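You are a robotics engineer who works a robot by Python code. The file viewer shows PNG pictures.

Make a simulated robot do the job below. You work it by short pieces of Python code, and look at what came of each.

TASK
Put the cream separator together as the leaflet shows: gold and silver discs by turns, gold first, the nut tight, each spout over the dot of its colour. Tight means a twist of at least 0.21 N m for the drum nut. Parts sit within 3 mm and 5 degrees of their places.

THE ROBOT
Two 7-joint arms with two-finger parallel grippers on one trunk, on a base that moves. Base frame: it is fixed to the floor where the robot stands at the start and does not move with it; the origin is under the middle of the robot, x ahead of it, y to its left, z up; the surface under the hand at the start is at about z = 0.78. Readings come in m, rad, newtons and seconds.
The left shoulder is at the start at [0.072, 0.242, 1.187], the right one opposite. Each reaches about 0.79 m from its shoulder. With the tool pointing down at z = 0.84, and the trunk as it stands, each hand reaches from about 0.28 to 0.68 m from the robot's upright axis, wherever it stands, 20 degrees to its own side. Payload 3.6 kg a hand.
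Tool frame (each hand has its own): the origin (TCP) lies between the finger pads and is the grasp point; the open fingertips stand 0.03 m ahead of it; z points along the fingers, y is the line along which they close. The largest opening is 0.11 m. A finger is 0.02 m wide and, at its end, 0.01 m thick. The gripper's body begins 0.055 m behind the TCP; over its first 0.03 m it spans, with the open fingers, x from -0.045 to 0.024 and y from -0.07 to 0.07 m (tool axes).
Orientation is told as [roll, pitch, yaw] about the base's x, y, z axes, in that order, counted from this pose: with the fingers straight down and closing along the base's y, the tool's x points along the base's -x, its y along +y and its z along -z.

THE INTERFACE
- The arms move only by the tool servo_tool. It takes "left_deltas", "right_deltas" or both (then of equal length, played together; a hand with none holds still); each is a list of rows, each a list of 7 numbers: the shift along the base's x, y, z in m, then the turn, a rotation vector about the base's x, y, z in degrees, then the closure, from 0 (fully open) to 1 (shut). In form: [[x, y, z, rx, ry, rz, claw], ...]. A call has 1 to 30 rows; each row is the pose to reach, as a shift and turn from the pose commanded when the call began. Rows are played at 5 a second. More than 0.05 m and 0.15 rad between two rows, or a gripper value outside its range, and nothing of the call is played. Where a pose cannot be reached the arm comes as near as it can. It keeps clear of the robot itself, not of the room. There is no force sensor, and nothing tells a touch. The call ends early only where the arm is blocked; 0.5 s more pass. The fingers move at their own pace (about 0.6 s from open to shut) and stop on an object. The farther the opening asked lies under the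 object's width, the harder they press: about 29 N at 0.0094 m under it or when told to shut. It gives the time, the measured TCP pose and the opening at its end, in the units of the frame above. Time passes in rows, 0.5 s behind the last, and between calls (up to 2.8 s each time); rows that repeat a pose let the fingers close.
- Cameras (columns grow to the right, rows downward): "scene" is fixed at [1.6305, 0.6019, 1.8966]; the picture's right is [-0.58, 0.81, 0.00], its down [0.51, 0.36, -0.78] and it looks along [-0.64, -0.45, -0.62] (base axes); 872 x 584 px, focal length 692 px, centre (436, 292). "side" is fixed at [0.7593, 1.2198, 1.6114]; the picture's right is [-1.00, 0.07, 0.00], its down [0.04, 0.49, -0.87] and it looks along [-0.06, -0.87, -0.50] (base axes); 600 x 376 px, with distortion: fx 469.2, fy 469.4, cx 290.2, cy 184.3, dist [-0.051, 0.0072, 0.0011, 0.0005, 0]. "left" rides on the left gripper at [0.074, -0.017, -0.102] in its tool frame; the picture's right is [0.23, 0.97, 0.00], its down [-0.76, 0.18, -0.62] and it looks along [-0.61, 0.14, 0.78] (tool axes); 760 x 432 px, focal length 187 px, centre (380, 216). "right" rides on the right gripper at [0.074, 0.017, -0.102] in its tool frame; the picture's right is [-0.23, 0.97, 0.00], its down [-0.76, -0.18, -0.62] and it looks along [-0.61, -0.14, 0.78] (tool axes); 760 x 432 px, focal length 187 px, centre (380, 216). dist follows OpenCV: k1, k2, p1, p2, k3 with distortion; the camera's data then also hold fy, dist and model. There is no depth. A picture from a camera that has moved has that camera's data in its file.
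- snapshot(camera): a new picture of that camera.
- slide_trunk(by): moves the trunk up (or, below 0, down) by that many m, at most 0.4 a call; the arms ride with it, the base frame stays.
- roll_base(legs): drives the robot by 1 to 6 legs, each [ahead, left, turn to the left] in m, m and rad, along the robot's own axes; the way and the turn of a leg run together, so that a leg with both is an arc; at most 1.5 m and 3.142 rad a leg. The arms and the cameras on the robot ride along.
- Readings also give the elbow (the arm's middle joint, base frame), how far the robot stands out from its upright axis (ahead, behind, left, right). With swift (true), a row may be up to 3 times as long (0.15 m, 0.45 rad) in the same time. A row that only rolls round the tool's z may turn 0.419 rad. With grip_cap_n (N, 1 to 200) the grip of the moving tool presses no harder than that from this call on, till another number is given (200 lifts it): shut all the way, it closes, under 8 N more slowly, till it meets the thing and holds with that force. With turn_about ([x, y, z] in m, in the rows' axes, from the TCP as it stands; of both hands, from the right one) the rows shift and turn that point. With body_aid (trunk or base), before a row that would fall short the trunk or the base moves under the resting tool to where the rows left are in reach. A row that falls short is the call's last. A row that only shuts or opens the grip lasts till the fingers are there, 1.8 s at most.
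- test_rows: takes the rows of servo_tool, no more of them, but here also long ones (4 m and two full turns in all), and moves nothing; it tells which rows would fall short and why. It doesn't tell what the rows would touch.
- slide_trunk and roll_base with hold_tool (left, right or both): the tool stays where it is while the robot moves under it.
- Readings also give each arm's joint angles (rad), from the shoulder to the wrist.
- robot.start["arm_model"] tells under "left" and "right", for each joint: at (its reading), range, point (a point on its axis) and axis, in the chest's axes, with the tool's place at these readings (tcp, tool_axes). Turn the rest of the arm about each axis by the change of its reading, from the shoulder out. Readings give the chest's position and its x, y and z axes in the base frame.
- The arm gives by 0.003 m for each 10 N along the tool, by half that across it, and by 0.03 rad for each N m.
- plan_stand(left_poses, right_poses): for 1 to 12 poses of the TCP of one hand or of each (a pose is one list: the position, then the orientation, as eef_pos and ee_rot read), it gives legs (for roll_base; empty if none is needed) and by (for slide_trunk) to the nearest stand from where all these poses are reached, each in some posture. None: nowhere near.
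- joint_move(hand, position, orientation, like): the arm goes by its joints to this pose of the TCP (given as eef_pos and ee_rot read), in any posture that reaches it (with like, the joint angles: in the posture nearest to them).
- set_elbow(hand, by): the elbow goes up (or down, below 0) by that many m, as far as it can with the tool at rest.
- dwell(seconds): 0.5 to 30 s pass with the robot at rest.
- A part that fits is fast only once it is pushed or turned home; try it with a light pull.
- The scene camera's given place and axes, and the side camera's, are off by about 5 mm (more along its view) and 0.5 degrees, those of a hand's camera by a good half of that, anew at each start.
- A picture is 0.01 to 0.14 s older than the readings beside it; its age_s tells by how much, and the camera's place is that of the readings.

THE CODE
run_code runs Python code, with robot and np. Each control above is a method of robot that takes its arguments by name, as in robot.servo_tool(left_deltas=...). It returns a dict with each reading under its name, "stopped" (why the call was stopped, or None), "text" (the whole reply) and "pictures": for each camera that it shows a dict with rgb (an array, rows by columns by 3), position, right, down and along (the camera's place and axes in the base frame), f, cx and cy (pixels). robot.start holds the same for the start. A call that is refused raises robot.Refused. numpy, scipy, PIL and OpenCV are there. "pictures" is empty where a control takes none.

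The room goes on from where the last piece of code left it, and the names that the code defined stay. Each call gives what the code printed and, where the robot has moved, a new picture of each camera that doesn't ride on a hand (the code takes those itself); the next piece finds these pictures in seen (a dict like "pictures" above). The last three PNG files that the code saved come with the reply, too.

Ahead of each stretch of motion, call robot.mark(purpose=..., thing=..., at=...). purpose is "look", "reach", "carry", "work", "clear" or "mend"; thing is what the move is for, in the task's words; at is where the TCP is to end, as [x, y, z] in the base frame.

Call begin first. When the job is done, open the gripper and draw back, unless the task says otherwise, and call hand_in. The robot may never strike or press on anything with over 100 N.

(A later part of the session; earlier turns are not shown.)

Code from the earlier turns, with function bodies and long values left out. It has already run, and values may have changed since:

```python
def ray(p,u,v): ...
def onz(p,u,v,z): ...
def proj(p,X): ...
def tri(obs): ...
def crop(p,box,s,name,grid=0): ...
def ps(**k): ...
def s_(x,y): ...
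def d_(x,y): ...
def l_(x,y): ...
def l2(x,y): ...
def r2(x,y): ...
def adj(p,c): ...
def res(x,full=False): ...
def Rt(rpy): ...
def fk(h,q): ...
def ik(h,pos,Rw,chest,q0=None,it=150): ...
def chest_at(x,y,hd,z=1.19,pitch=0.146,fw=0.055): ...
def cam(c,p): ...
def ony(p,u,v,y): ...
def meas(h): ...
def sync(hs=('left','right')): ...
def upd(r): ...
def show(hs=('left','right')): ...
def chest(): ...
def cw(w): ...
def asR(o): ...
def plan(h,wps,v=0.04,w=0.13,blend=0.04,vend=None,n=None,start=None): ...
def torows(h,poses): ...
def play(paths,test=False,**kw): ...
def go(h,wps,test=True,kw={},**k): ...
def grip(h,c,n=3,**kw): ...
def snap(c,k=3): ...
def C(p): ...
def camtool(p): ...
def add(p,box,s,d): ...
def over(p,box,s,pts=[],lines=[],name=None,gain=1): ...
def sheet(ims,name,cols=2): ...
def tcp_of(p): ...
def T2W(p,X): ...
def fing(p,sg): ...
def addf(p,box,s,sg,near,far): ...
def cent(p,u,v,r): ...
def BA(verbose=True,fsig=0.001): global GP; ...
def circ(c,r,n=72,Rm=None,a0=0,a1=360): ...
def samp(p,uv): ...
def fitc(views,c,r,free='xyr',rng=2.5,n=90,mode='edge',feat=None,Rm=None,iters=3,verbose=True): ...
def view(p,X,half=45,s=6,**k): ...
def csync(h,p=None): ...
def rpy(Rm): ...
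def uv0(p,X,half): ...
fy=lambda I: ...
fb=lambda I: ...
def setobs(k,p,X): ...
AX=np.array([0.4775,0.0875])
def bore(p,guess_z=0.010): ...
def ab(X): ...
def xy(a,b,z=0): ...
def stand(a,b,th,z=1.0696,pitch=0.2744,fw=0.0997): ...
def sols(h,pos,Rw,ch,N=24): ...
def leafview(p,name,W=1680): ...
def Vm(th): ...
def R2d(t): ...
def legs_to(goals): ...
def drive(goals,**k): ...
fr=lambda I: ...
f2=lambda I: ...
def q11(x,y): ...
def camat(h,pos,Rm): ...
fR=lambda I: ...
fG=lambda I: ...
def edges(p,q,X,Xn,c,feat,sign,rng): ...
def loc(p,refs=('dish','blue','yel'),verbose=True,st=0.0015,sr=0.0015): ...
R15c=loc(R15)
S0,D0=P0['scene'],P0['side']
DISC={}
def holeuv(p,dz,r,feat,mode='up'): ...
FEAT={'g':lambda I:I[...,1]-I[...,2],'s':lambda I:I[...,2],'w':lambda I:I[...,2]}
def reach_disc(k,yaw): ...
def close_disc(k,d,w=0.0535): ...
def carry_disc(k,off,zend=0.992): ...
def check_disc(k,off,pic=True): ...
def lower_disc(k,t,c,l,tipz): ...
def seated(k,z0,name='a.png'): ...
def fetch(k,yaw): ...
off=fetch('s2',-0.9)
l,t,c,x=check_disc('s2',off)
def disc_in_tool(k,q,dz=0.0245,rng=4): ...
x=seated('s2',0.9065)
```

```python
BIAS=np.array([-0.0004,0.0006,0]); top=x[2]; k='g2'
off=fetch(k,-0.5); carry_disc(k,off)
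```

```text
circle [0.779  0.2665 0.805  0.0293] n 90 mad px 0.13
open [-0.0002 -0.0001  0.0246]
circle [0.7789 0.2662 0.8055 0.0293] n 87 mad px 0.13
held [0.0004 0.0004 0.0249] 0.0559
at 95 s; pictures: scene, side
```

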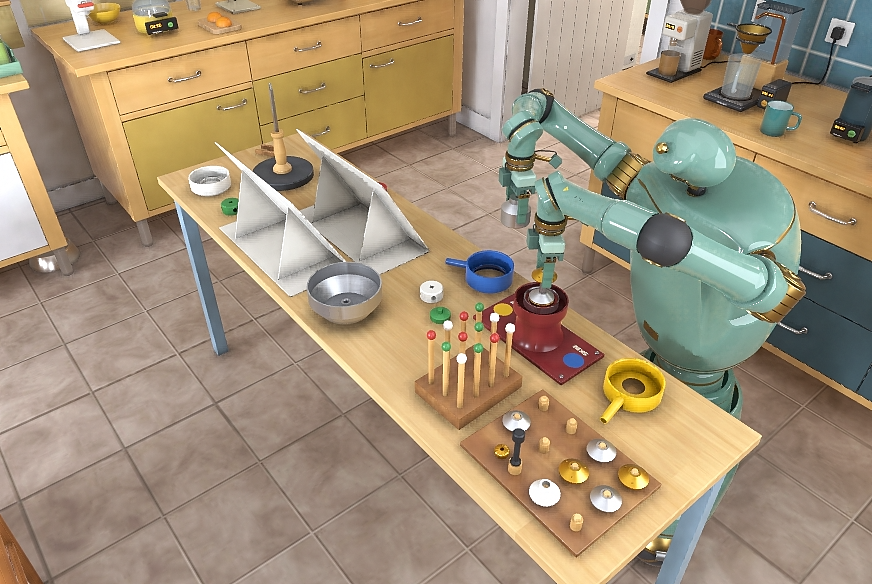

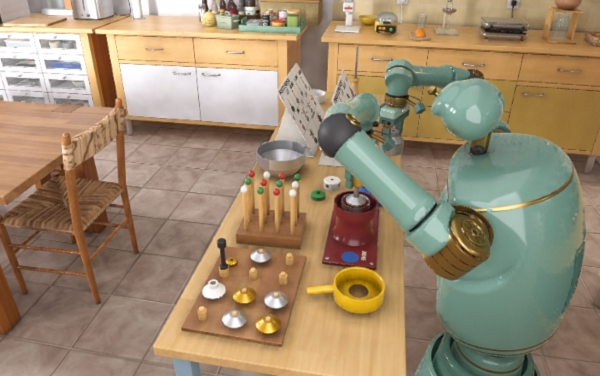

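```python
def finish(k,off,top):
    l,t,c,x=check_disc(k,off,pic=False)
    if np.linalg.norm(x[:3]-c)>0.002 or np.linalg.norm(x[:2]-AX)>0.003: check_disc(k,off); raise RuntimeError('look first')
    lower_disc(k,t,x[:3],l,top+0.0008)
finish(k,off,top)
```

```text
loc left [0.0001 0.001  0.0002] [0.0005 0.0015 0.0006] [(62, 0.08), (66, 0.06), (46, 0.05)]
loc right [-0.0017 -0.0013 -0.0007] [0.0006 0.0023 0.0017] [(79, 0.19), (6, 0.2), (66, 0.08)]
tcp [0.4779 0.0871 0.9928] [-0.0021 -0.0002 -0.8975] [ 0.8281 -0.4052  0.7825]
predicted [0.4779 0.0877 0.9679]
circle [0.4781 0.088  0.9679 0.0293] n 126 mad px 0.29
[381.9891 187.744 ] [381.4909 187.8841] err [0.8723 0.5159 0.9337] 0.0561
at 97 s; pictures: scene, side
```

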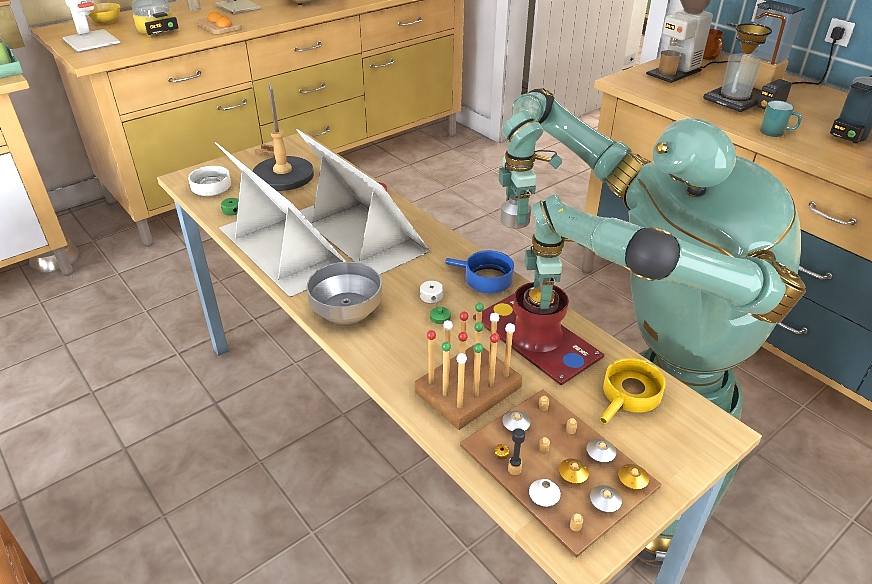

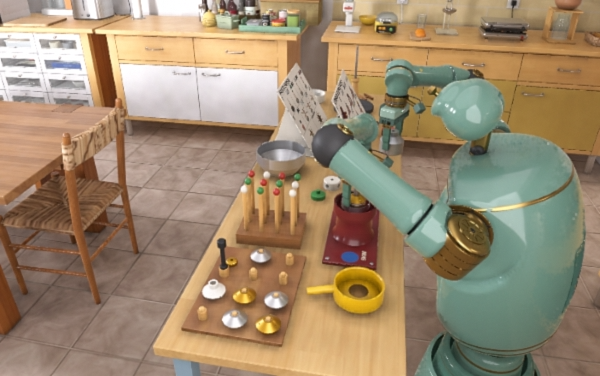

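```python
x=seated(k,top+0.004)
```

```text
loc left [-0.0005  0.0013 -0.0011] [0.0007 0.0013 0.0014] [(64, 0.09), (66, 0.06), (31, 0.07)]
loc right [-0.0015 -0.0012 -0.0007] [0.0006 0.0021 0.0016] [(70, 0.18), (6, 0.23), (66, 0.1)]
tcp [0.477  0.0873 0.9366] [-0.0018 -0.0011 -0.8977] [ 0.5703  0.2188 -0.5639]
circle [0.4773 0.0874 0.911  0.0292] n 135 mad px 0.13
at 97 s; pictures: a.png
```

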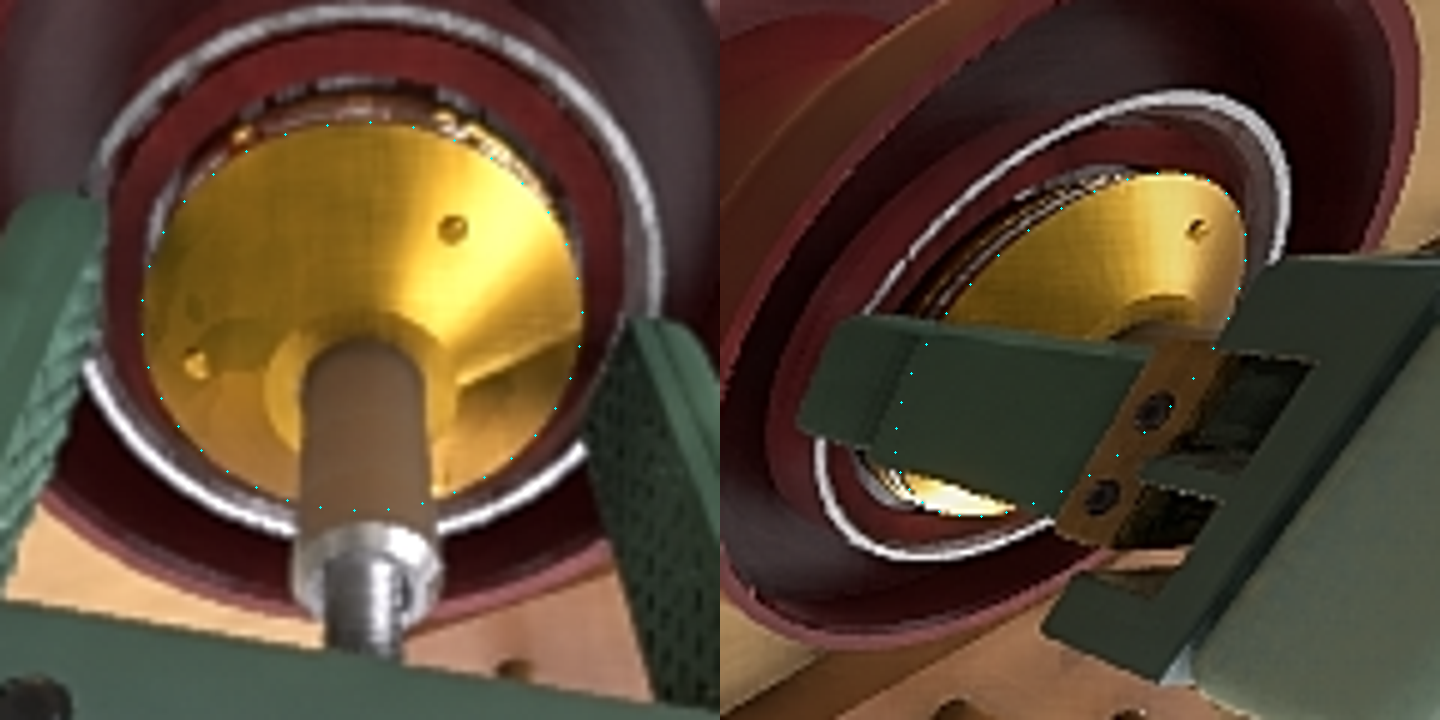

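```python
s=snap('scene');d_=snap('side')
sheet([over(S0,(485,415,555,485),8),over(s,(485,415,555,485),8),over(D0,(195,225,265,295),8),over(d_,(195,225,265,295),8)],'a.png')
```

```text
at 97 s; pictures: a.png
```

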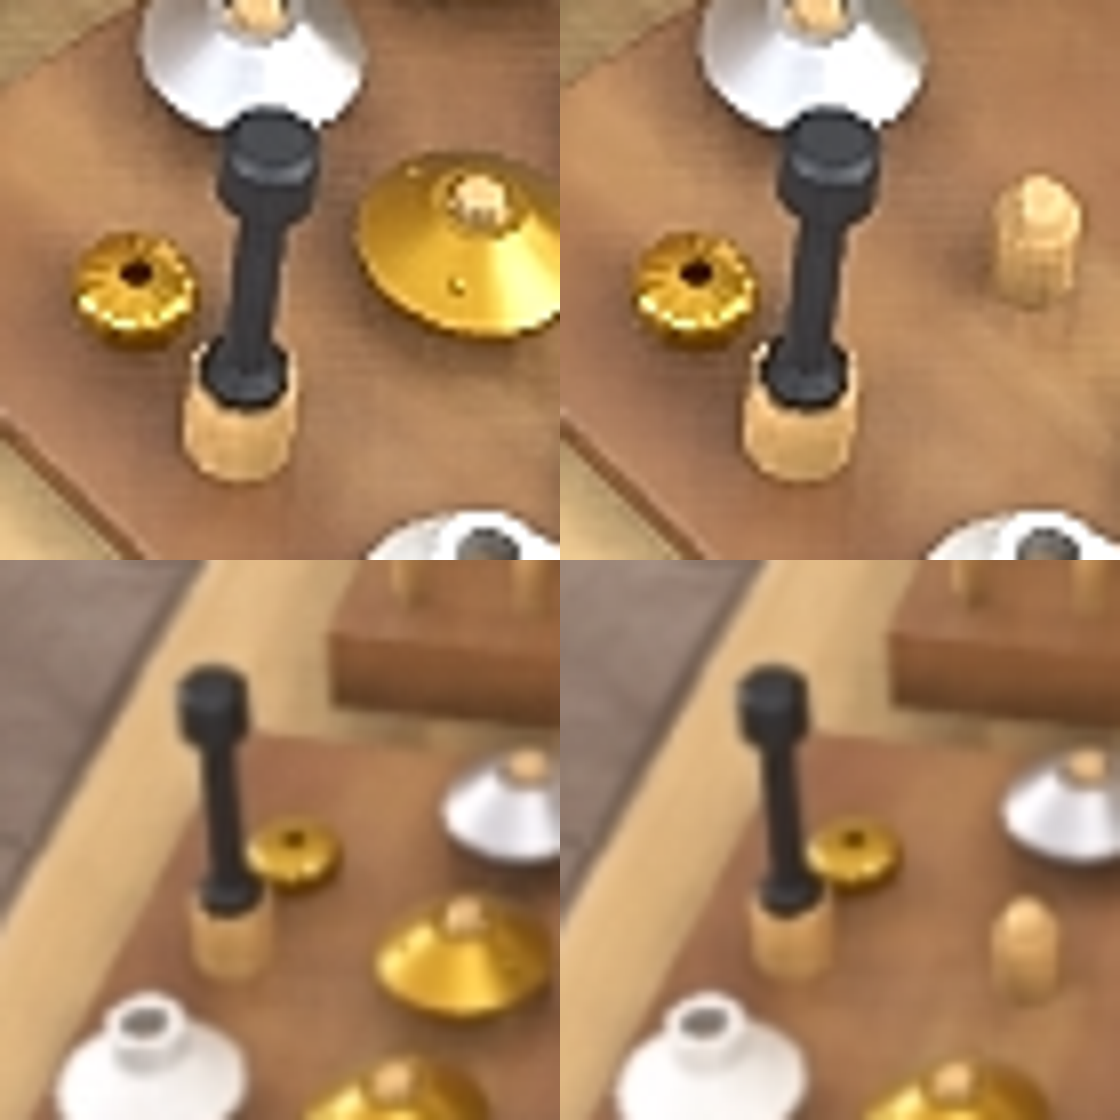

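```python
BIAS=np.array([-0.0006,0.0004,0]); top=x[2]; k='s3'
off=fetch(k,-0.9); carry_disc(k,off)
```

```text
circle [0.7246 0.3647 0.8059 0.0293] n 88 mad px 0.12
open [-0.0003 -0.0003  0.0252]
circle [0.7251 0.3657 0.8064 0.0293] n 82 mad px 0.12
held [0.     0.0004 0.0246] 0.057
at 105 s; pictures: scene, side
```

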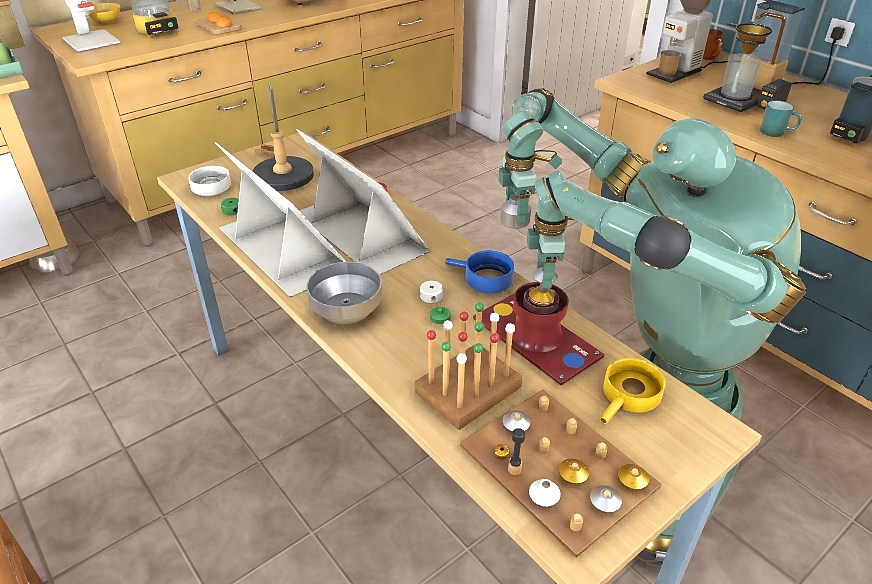

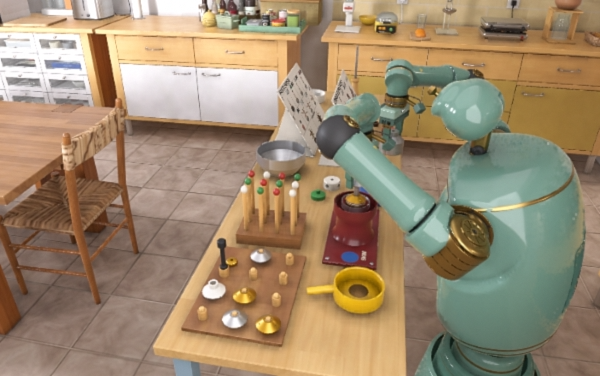

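```python
finish(k,off,top)
```

```text
loc left [ 0.      0.0006 -0.0009] [0.0009 0.0005 0.0008] [(59, 0.07), (66, 0.06), (46, 0.07)]
loc right [-0.0017 -0.0013 -0.0007] [0.0006 0.0026 0.0017] [(78, 0.19), (6, 0.2), (66, 0.13)]
tcp [0.4762 0.0873 0.992 ] [-0.0018  0.0007 -0.8999] [-0.4295 -0.2514 -0.0375]
predicted [0.4764 0.0876 0.9674]
circle [0.4763 0.0878 0.9678 0.0292] n 130 mad px 0.19
[381.6118 188.2887] [381.3847 187.9584] err [1.1981 0.0602 0.3218] 0.057
at 108 s; pictures: scene, side
```

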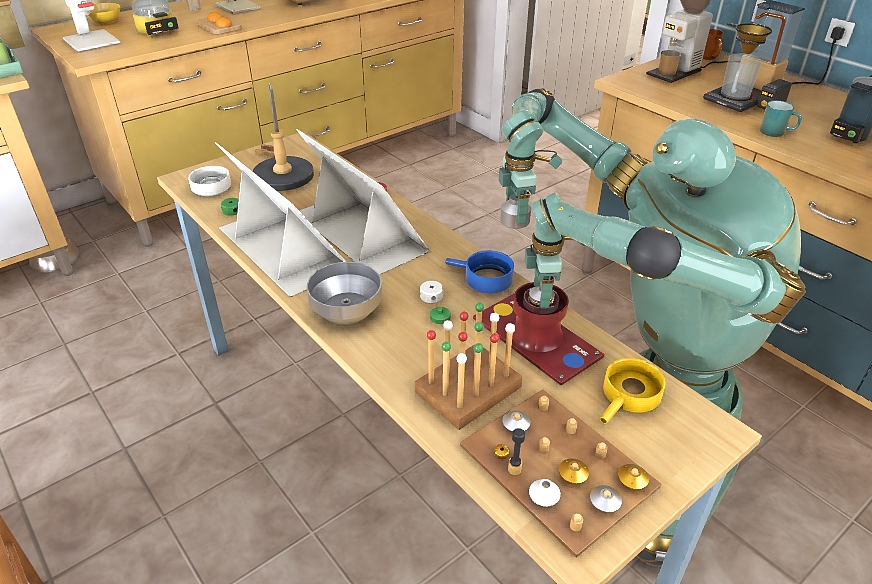

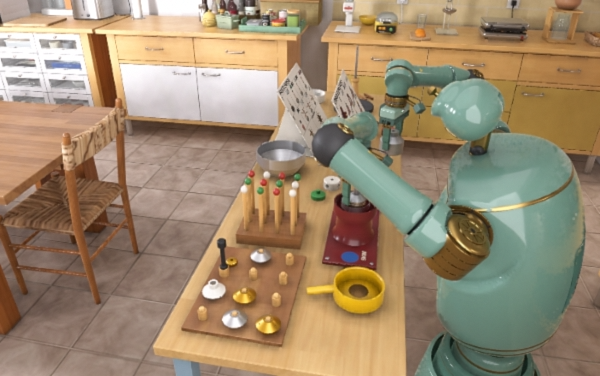

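```python
x=seated(k,top+0.004)
```

```text
loc left [ 0.0004  0.0005 -0.0006] [-0.0008  0.0004  0.0005] [(68, 0.17), (66, 0.06), (31, 0.07)]
loc right [-0.0016 -0.0011 -0.0007] [0.0002 0.0022 0.0012] [(72, 0.18), (6, 0.33), (66, 0.08)]
tcp [0.478  0.0875 0.9415] [-0.0011  0.0004 -0.901 ] [ 0.1948  0.1877 -0.3631]
circle [0.4778 0.0877 0.9152 0.0292] n 135 mad px 0.12
at 108 s; pictures: a.png
```

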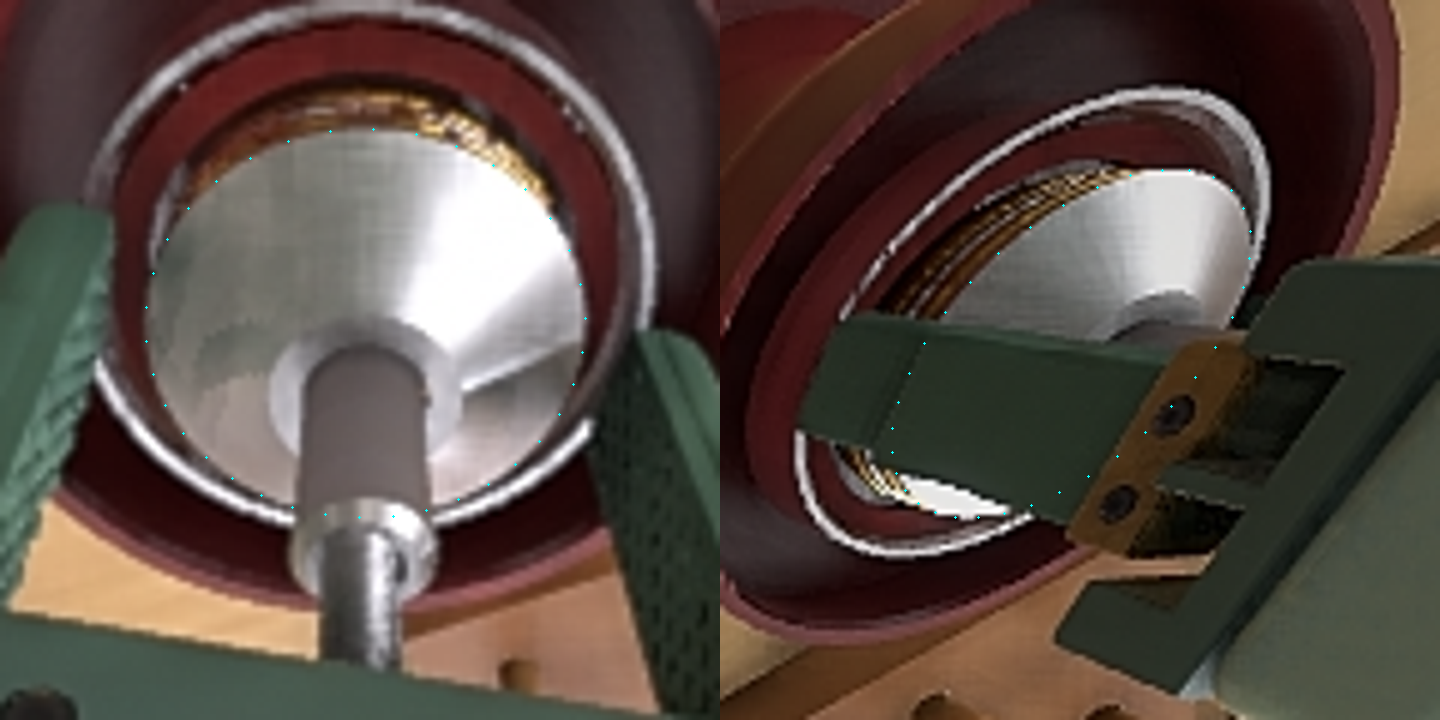

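```python
BIAS=np.array([-0.0002,0.0004,0]); top=x[2]; k='g3'
off=fetch(k,-0.9); carry_disc(k,off)
```

```text
circle [0.8015 0.3431 0.8047 0.0293] n 90 mad px 0.13
open [ 0.0003 -0.0009  0.0245]
circle [0.8025 0.3434 0.8051 0.0293] n 90 mad px 0.19
held [0.     0.0005 0.0241] 0.057
at 116 s; pictures: scene, side
```

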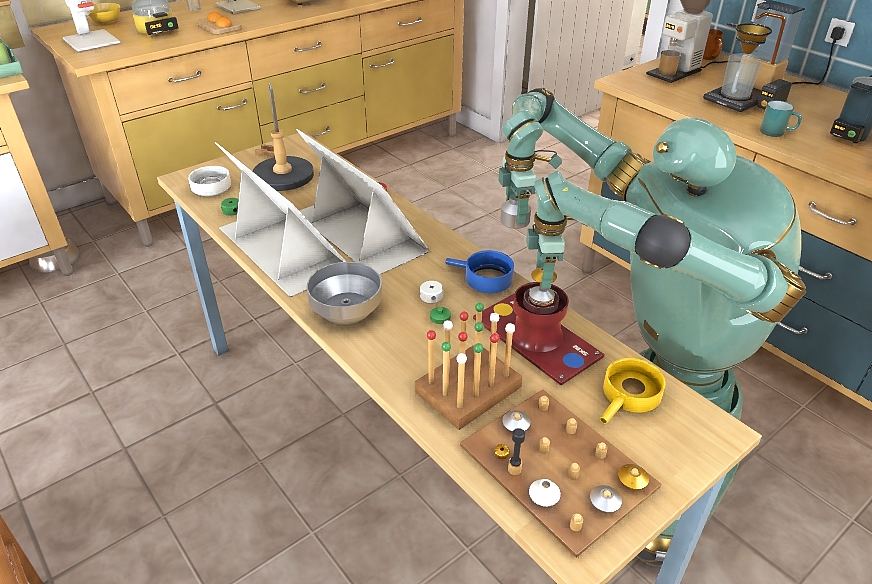

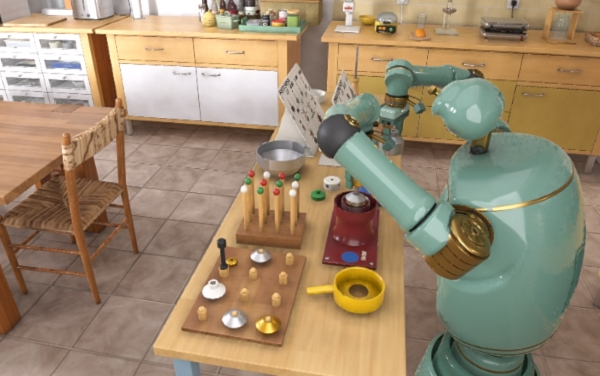

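```python
finish(k,off,top)
```

```text
loc left [-0.0017  0.0006 -0.0002] [0.0008 0.0016 0.0007] [(61, 0.08), (66, 0.06), (46, 0.07)]
loc right [-0.0017 -0.0012 -0.0007] [0.0002 0.0026 0.0013] [(77, 0.18), (6, 0.34), (66, 0.18)]
tcp [0.477  0.0866 0.9913] [ 0.002  -0.0019 -0.902 ] [ 0.0774 -0.9317 -0.6777]
predicted [0.4774 0.087  0.9672]
circle [0.4776 0.087  0.9671 0.0293] n 128 mad px 0.26
[381.6012 188.5102] [381.4049 188.7926] err [0.0195 0.8036 1.1714] 0.057
at 118 s; pictures: scene, side
```

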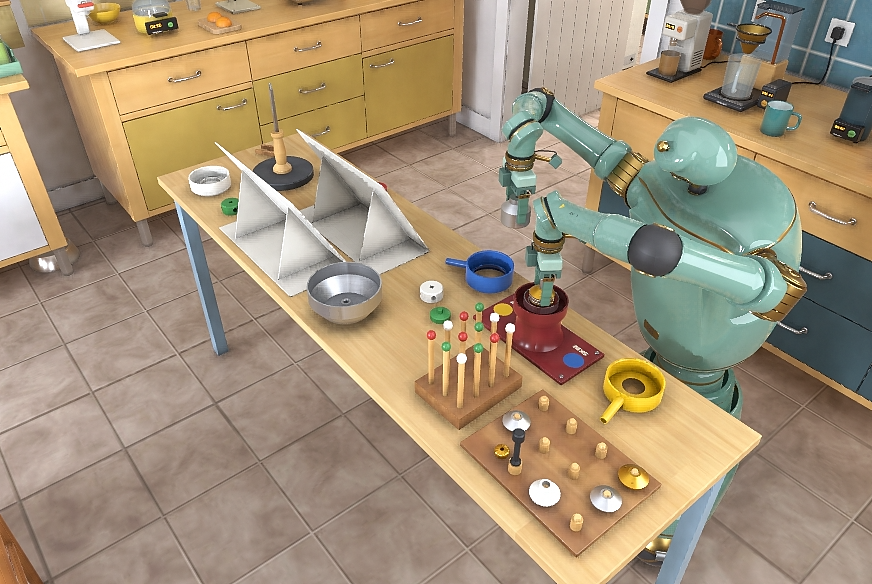

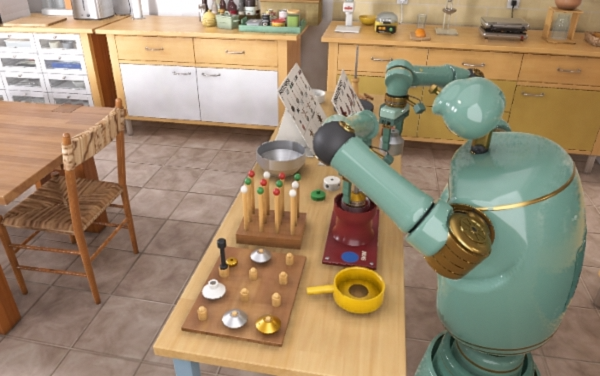

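```python
x=seated(k,top+0.004)
```

```text
loc left [ 0.0003  0.0013 -0.0005] [0.0006 0.0024 0.0017] [(77, 0.16), (66, 0.06), (32, 0.06)]
loc right [-0.0017 -0.0012 -0.0008] [0.0003 0.0025 0.0013] [(71, 0.15), (6, 0.4), (66, 0.08)]
tcp [0.4773 0.0881 0.9463] [ 0.0019 -0.0035 -0.9021] [ 0.4757 -0.0302 -0.3538]
circle [0.4776 0.0875 0.9189 0.0292] n 140 mad px 0.24
at 118 s; pictures: a.png
```

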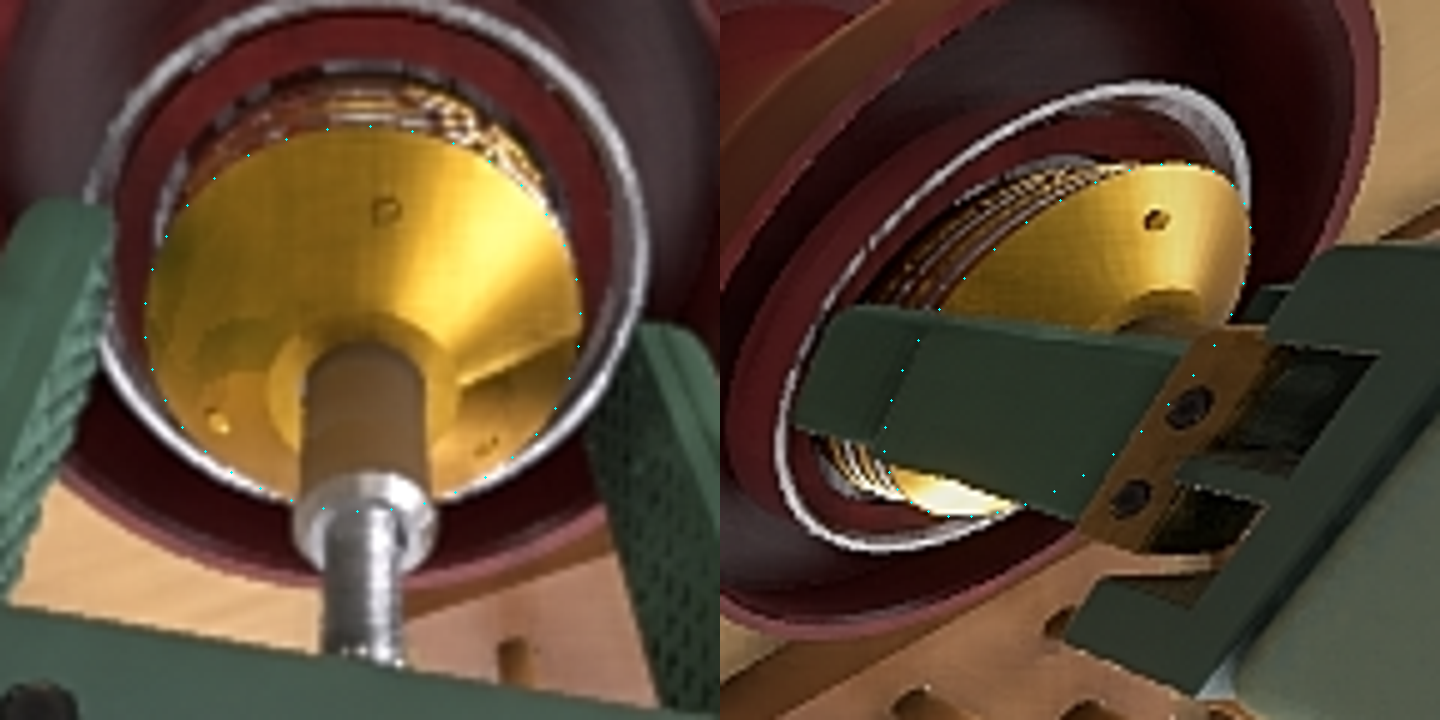

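```python
top=x[2]; k='s4'
off=fetch(k,-0.9); carry_disc(k,off)
```

```text
circle [0.8235 0.4202 0.8048 0.0293] n 78 mad px 0.12
open [-0.0011 -0.0002  0.0248]
circle [0.8231 0.4197 0.8061 0.0293] n 85 mad px 0.14
held [0.0007 0.0004 0.0249] 0.0571
at 127 s; pictures: scene, side
```

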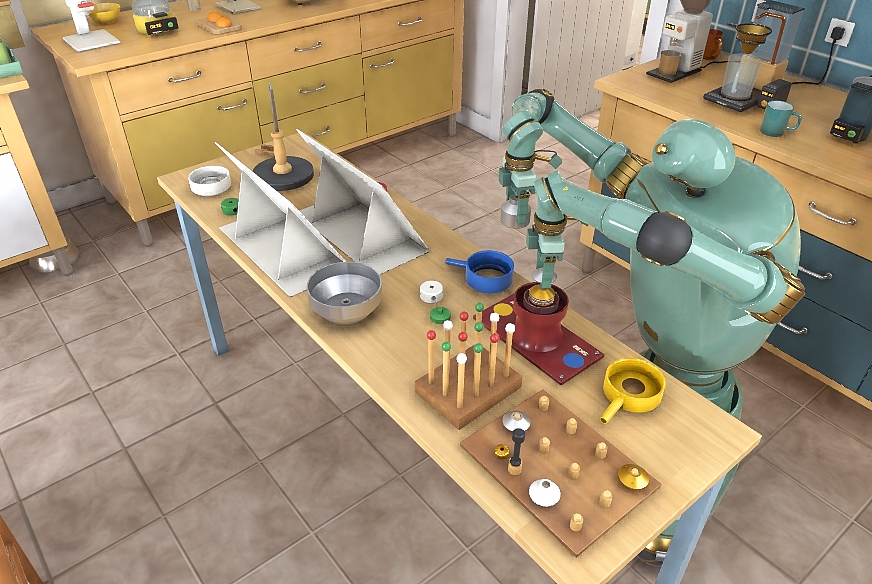

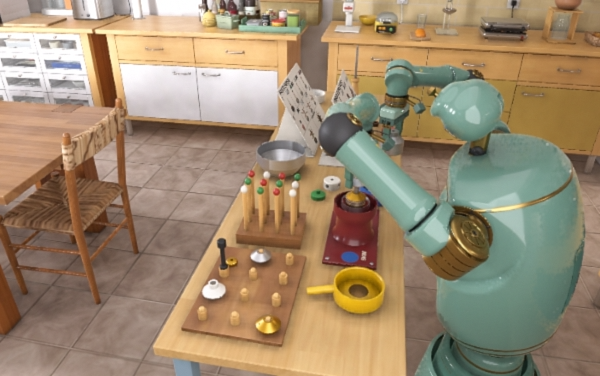

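```python
finish(k,off,top)
```

```text
loc left [-0.001   0.001  -0.0011] [0.0009 0.0012 0.0013] [(62, 0.09), (66, 0.06), (46, 0.05)]
loc right [-0.0016 -0.0011 -0.0007] [0.0002 0.0022 0.0012] [(74, 0.18), (6, 0.46), (66, 0.17)]
tcp [0.4771 0.0865 0.9923] [ 0.0032  0.0019 -0.9017] [-0.2583 -0.525   0.3216]
predicted [0.4771 0.0875 0.9674]
circle [0.4771 0.0875 0.9674 0.0293] n 128 mad px 0.14
[381.7147 187.449 ] [381.5893 187.4308] err [-0.2055  0.3131  0.4978] 0.0571
at 129 s; pictures: scene, side
```

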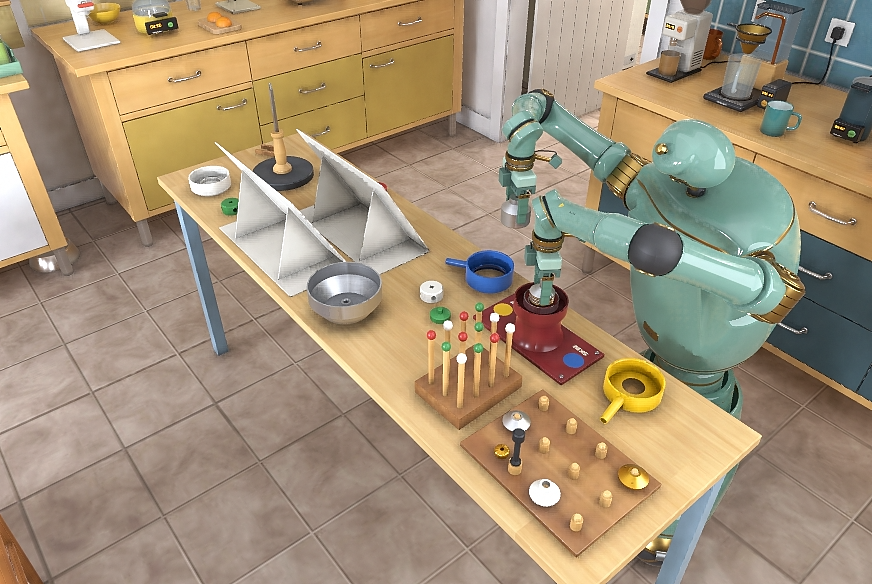

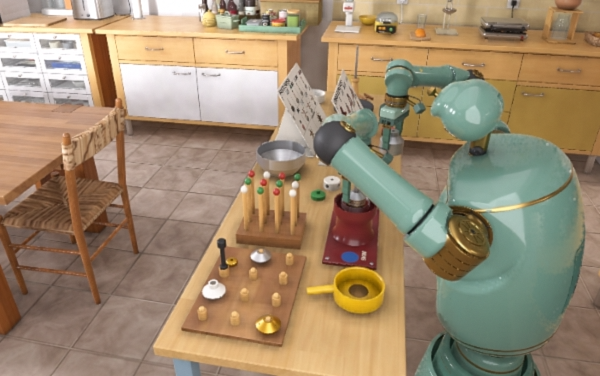

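```python
x=seated(k,top+0.004)
```

```text
loc left [-0.0009  0.0005 -0.0009] [-0.0001  0.001  -0.0002] [(73, 0.14), (66, 0.06), (33, 0.07)]
loc right [-0.0017 -0.0012 -0.0007] [0.0002 0.0023 0.0012] [(67, 0.08), (6, 0.37), (66, 0.08)]
tcp [0.4784 0.0868 0.9492] [ 0.0019  0.0019 -0.9023] [ 0.6219 -0.2596 -0.169 ]
circle [0.4776 0.0881 0.9229 0.0292] n 133 mad px 0.14
at 129 s; pictures: a.png
```

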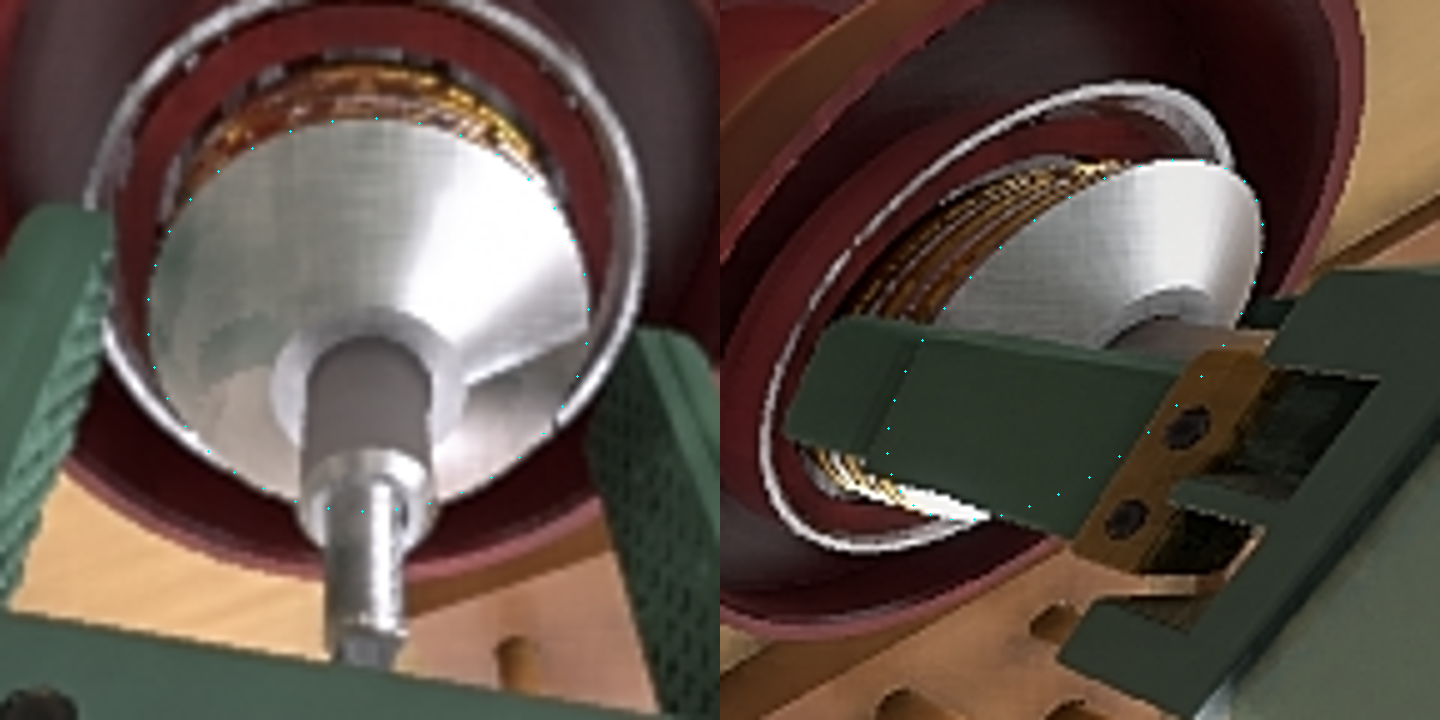

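```python
top=x[2]; k='g4'
off=fetch(k,-0.9); carry_disc(k,off)
```

```text
circle [0.7475 0.4423 0.8054 0.0293] n 90 mad px 0.23
open [-0.0017  0.0001  0.0249]
circle [0.7477 0.4429 0.8055 0.0293] n 90 mad px 0.16
held [-0.0003  0.0005  0.0251] 0.057
at 137 s; pictures: scene, side
```

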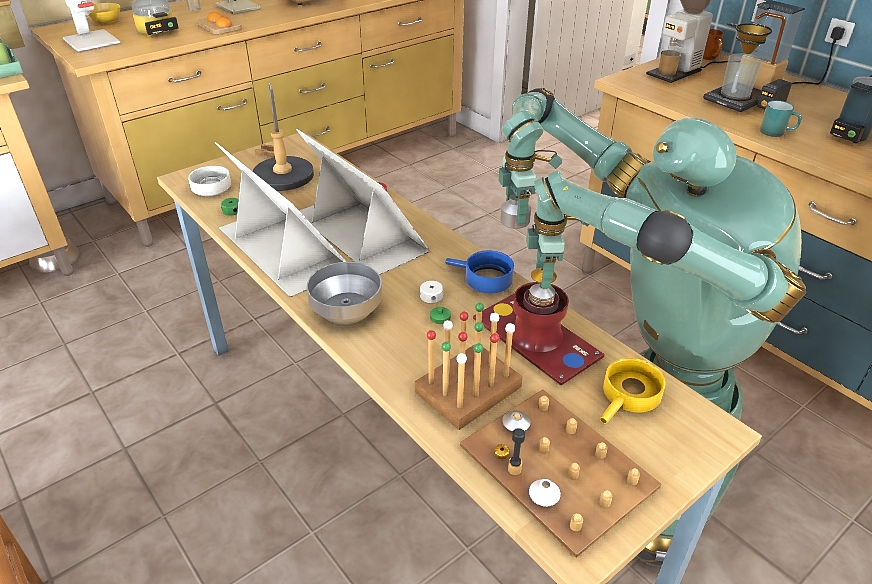

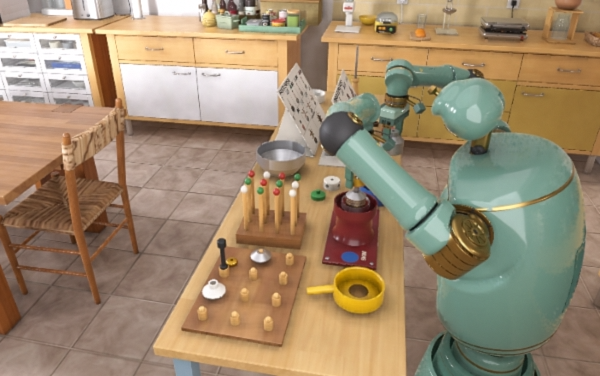

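```python
finish(k,off,top)
```

```text
loc left [-0.0006 -0.0001 -0.0015] [0.0006 0.0009 0.0001] [(60, 0.08), (66, 0.05), (46, 0.06)]
loc right [-0.0017 -0.0013 -0.0008] [0.0005 0.0024 0.0015] [(69, 0.19), (6, 0.28), (66, 0.08)]
tcp [0.4766 0.0862 0.9918] [ 0.0041 -0.0013 -0.903 ] [-0.1209 -1.7074 -0.1994]
predicted [0.4773 0.0862 0.9667]
circle [0.4774 0.0863 0.9669 0.0293] n 128 mad px 0.32
[381.5809 188.6269] [381.2481 189.021 ] err [ 0.122  -1.6688  0.8452] 0.057
at 139 s; pictures: scene, side
```

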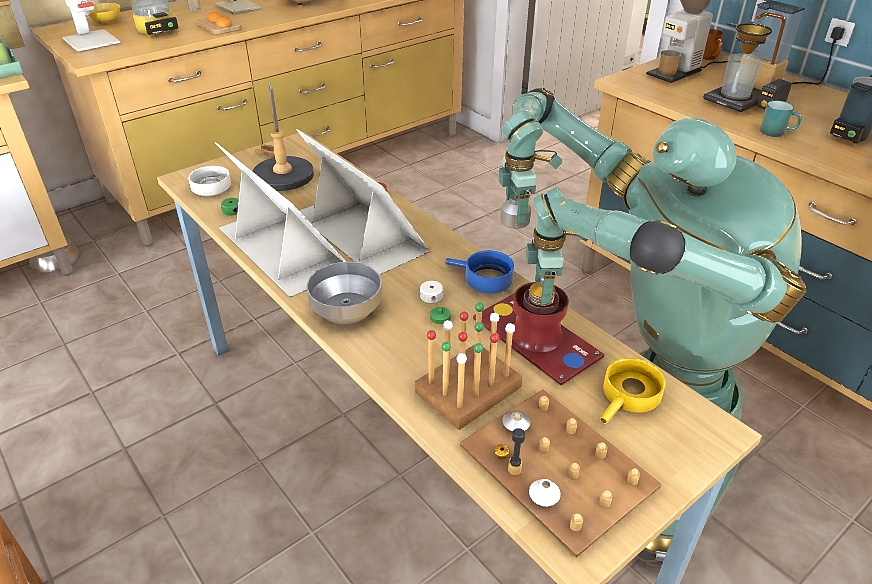

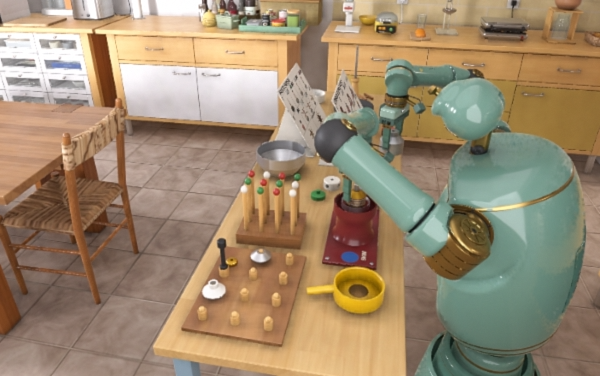

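```python
x=seated(k,top+0.004)
```

```text
loc left [-0.0004  0.0002 -0.0005] [-0.0006  0.0011  0.001 ] [(62, 0.1), (66, 0.07), (33, 0.07)]
loc right [-0.0017 -0.0013 -0.0007] [0.0003 0.0024 0.0013] [(68, 0.19), (6, 0.33), (66, 0.09)]
tcp [0.4769 0.0887 0.9535] [ 0.0025 -0.0016 -0.9035] [ 0.0973 -0.3823 -0.32  ]
circle [0.4771 0.0878 0.927  0.0292] n 137 mad px 0.23
at 139 s; pictures: a.png
```

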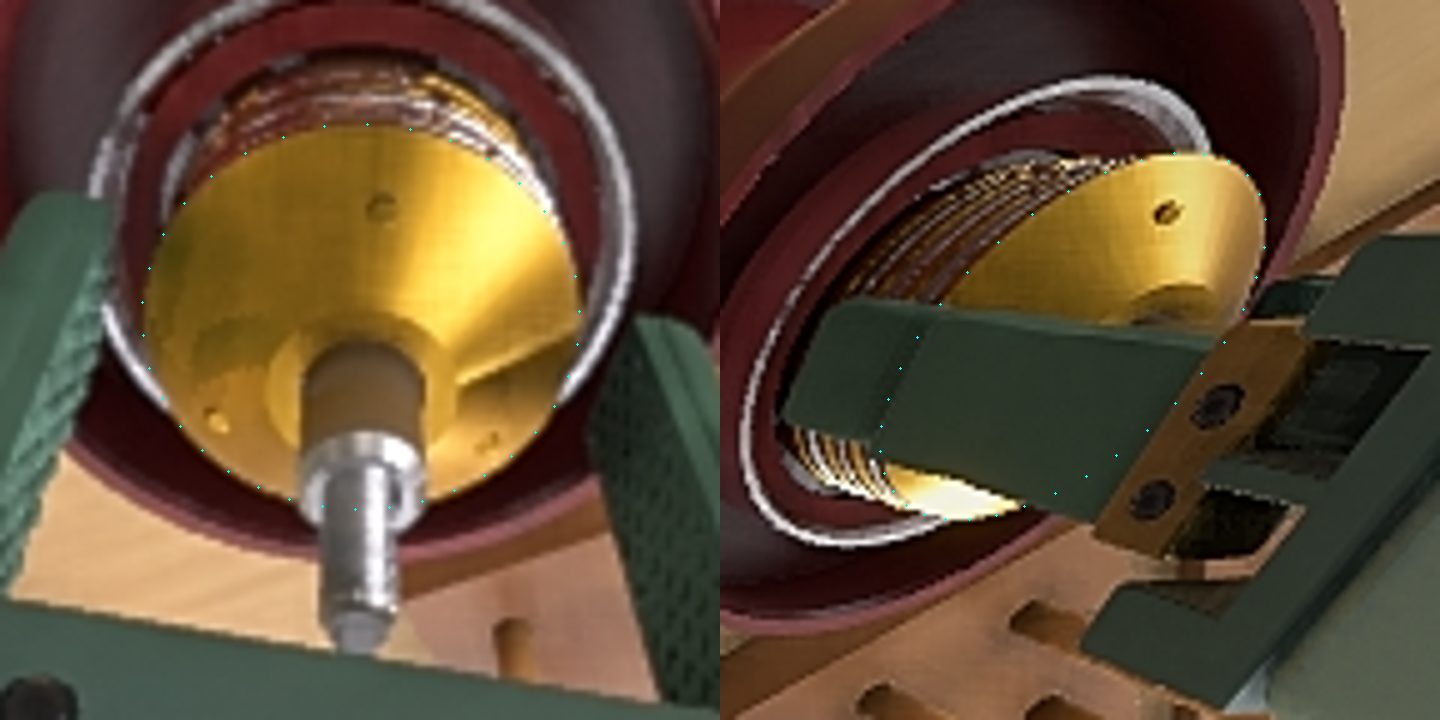

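```python
top=x[2]; k='s1'; BIAS=np.array([-0.0002,0.0007,0])
off=fetch(k,-0.9); carry_disc(k,off)
```

```text
circle [0.7569 0.1896 0.8066 0.0293] n 80 mad px 0.12
open [ 0.0003 -0.0002  0.0252]
circle [0.7574 0.1903 0.8067 0.0293] n 78 mad px 0.12
held [0.0002 0.0004 0.0251] 0.0572
at 146 s; pictures: scene, side
```

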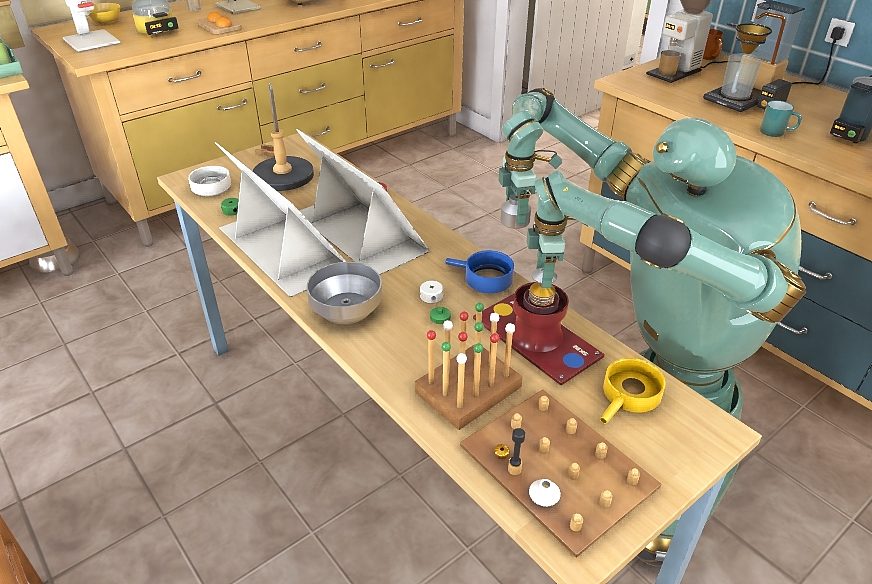

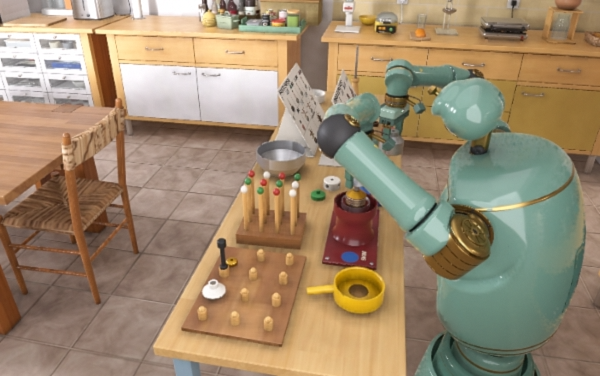

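```python
finish(k,off,top)
```

```text
loc left [-0.0013  0.0011  0.    ] [-0.0001  0.0007  0.0008] [(58, 0.07), (66, 0.05), (46, 0.06)]
loc right [-0.0017 -0.0014 -0.0008] [0.0006 0.0027 0.0016] [(67, 0.19), (6, 0.24), (66, 0.16)]
tcp [0.477  0.0873 0.9926] [ 0.0024 -0.0006 -0.9029] [-0.0589 -0.4487  0.6059]
predicted [0.4773 0.0878 0.9675]
circle [0.4773 0.0878 0.9674 0.0292] n 128 mad px 0.25
[381.4531 187.9324] [381.2995 187.9716] err [-0.1571 -0.5078  1.0624] 0.0572
at 148 s; pictures: scene, side
```

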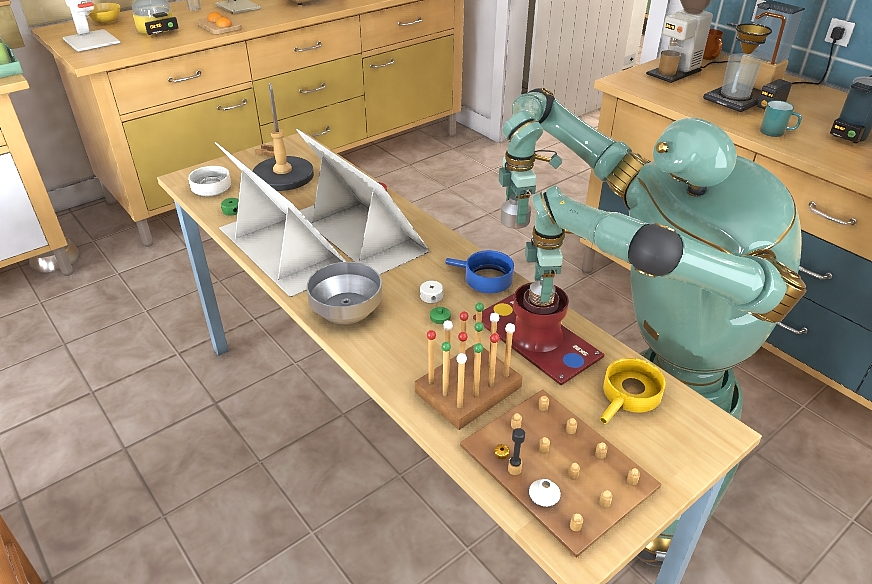

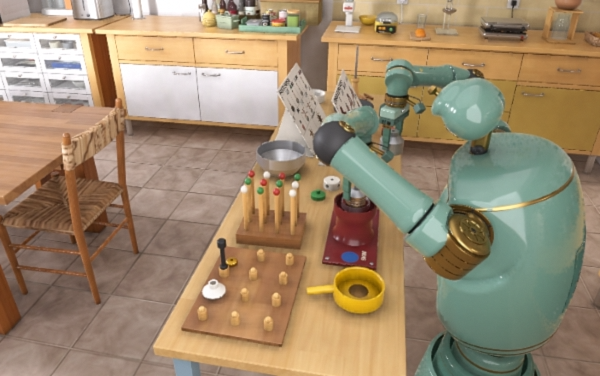

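```python
x=seated(k,top+0.004)
w=fitc([R15c,S0,D0],[*DISC['white'][:2],0.829],0.0115,free='xyzr',mode='edge',rng=2)
over(R15c,(610,70,700,135),10,lines=[circ(w[:3],w[3],30)],name='b.png')
```

```text
loc left [-0.0006  0.0013 -0.0008] [0.     0.0006 0.0003] [(62, 0.17), (66, 0.06), (33, 0.06)]
loc right [-0.0017 -0.0013 -0.0007] [0.0003 0.0026 0.0014] [(68, 0.2), (6, 0.33), (66, 0.16)]
tcp [0.4771 0.0867 0.9573] [ 0.0033  0.0002 -0.9031] [-0.1324 -0.8383  0.0744]
circle [0.477  0.0874 0.9309 0.0292] n 135 mad px 0.14
circle [0.877  0.3204 0.8299 0.0095] n 224 mad px 0.33
at 148 s; pictures: a.png, b.png
```

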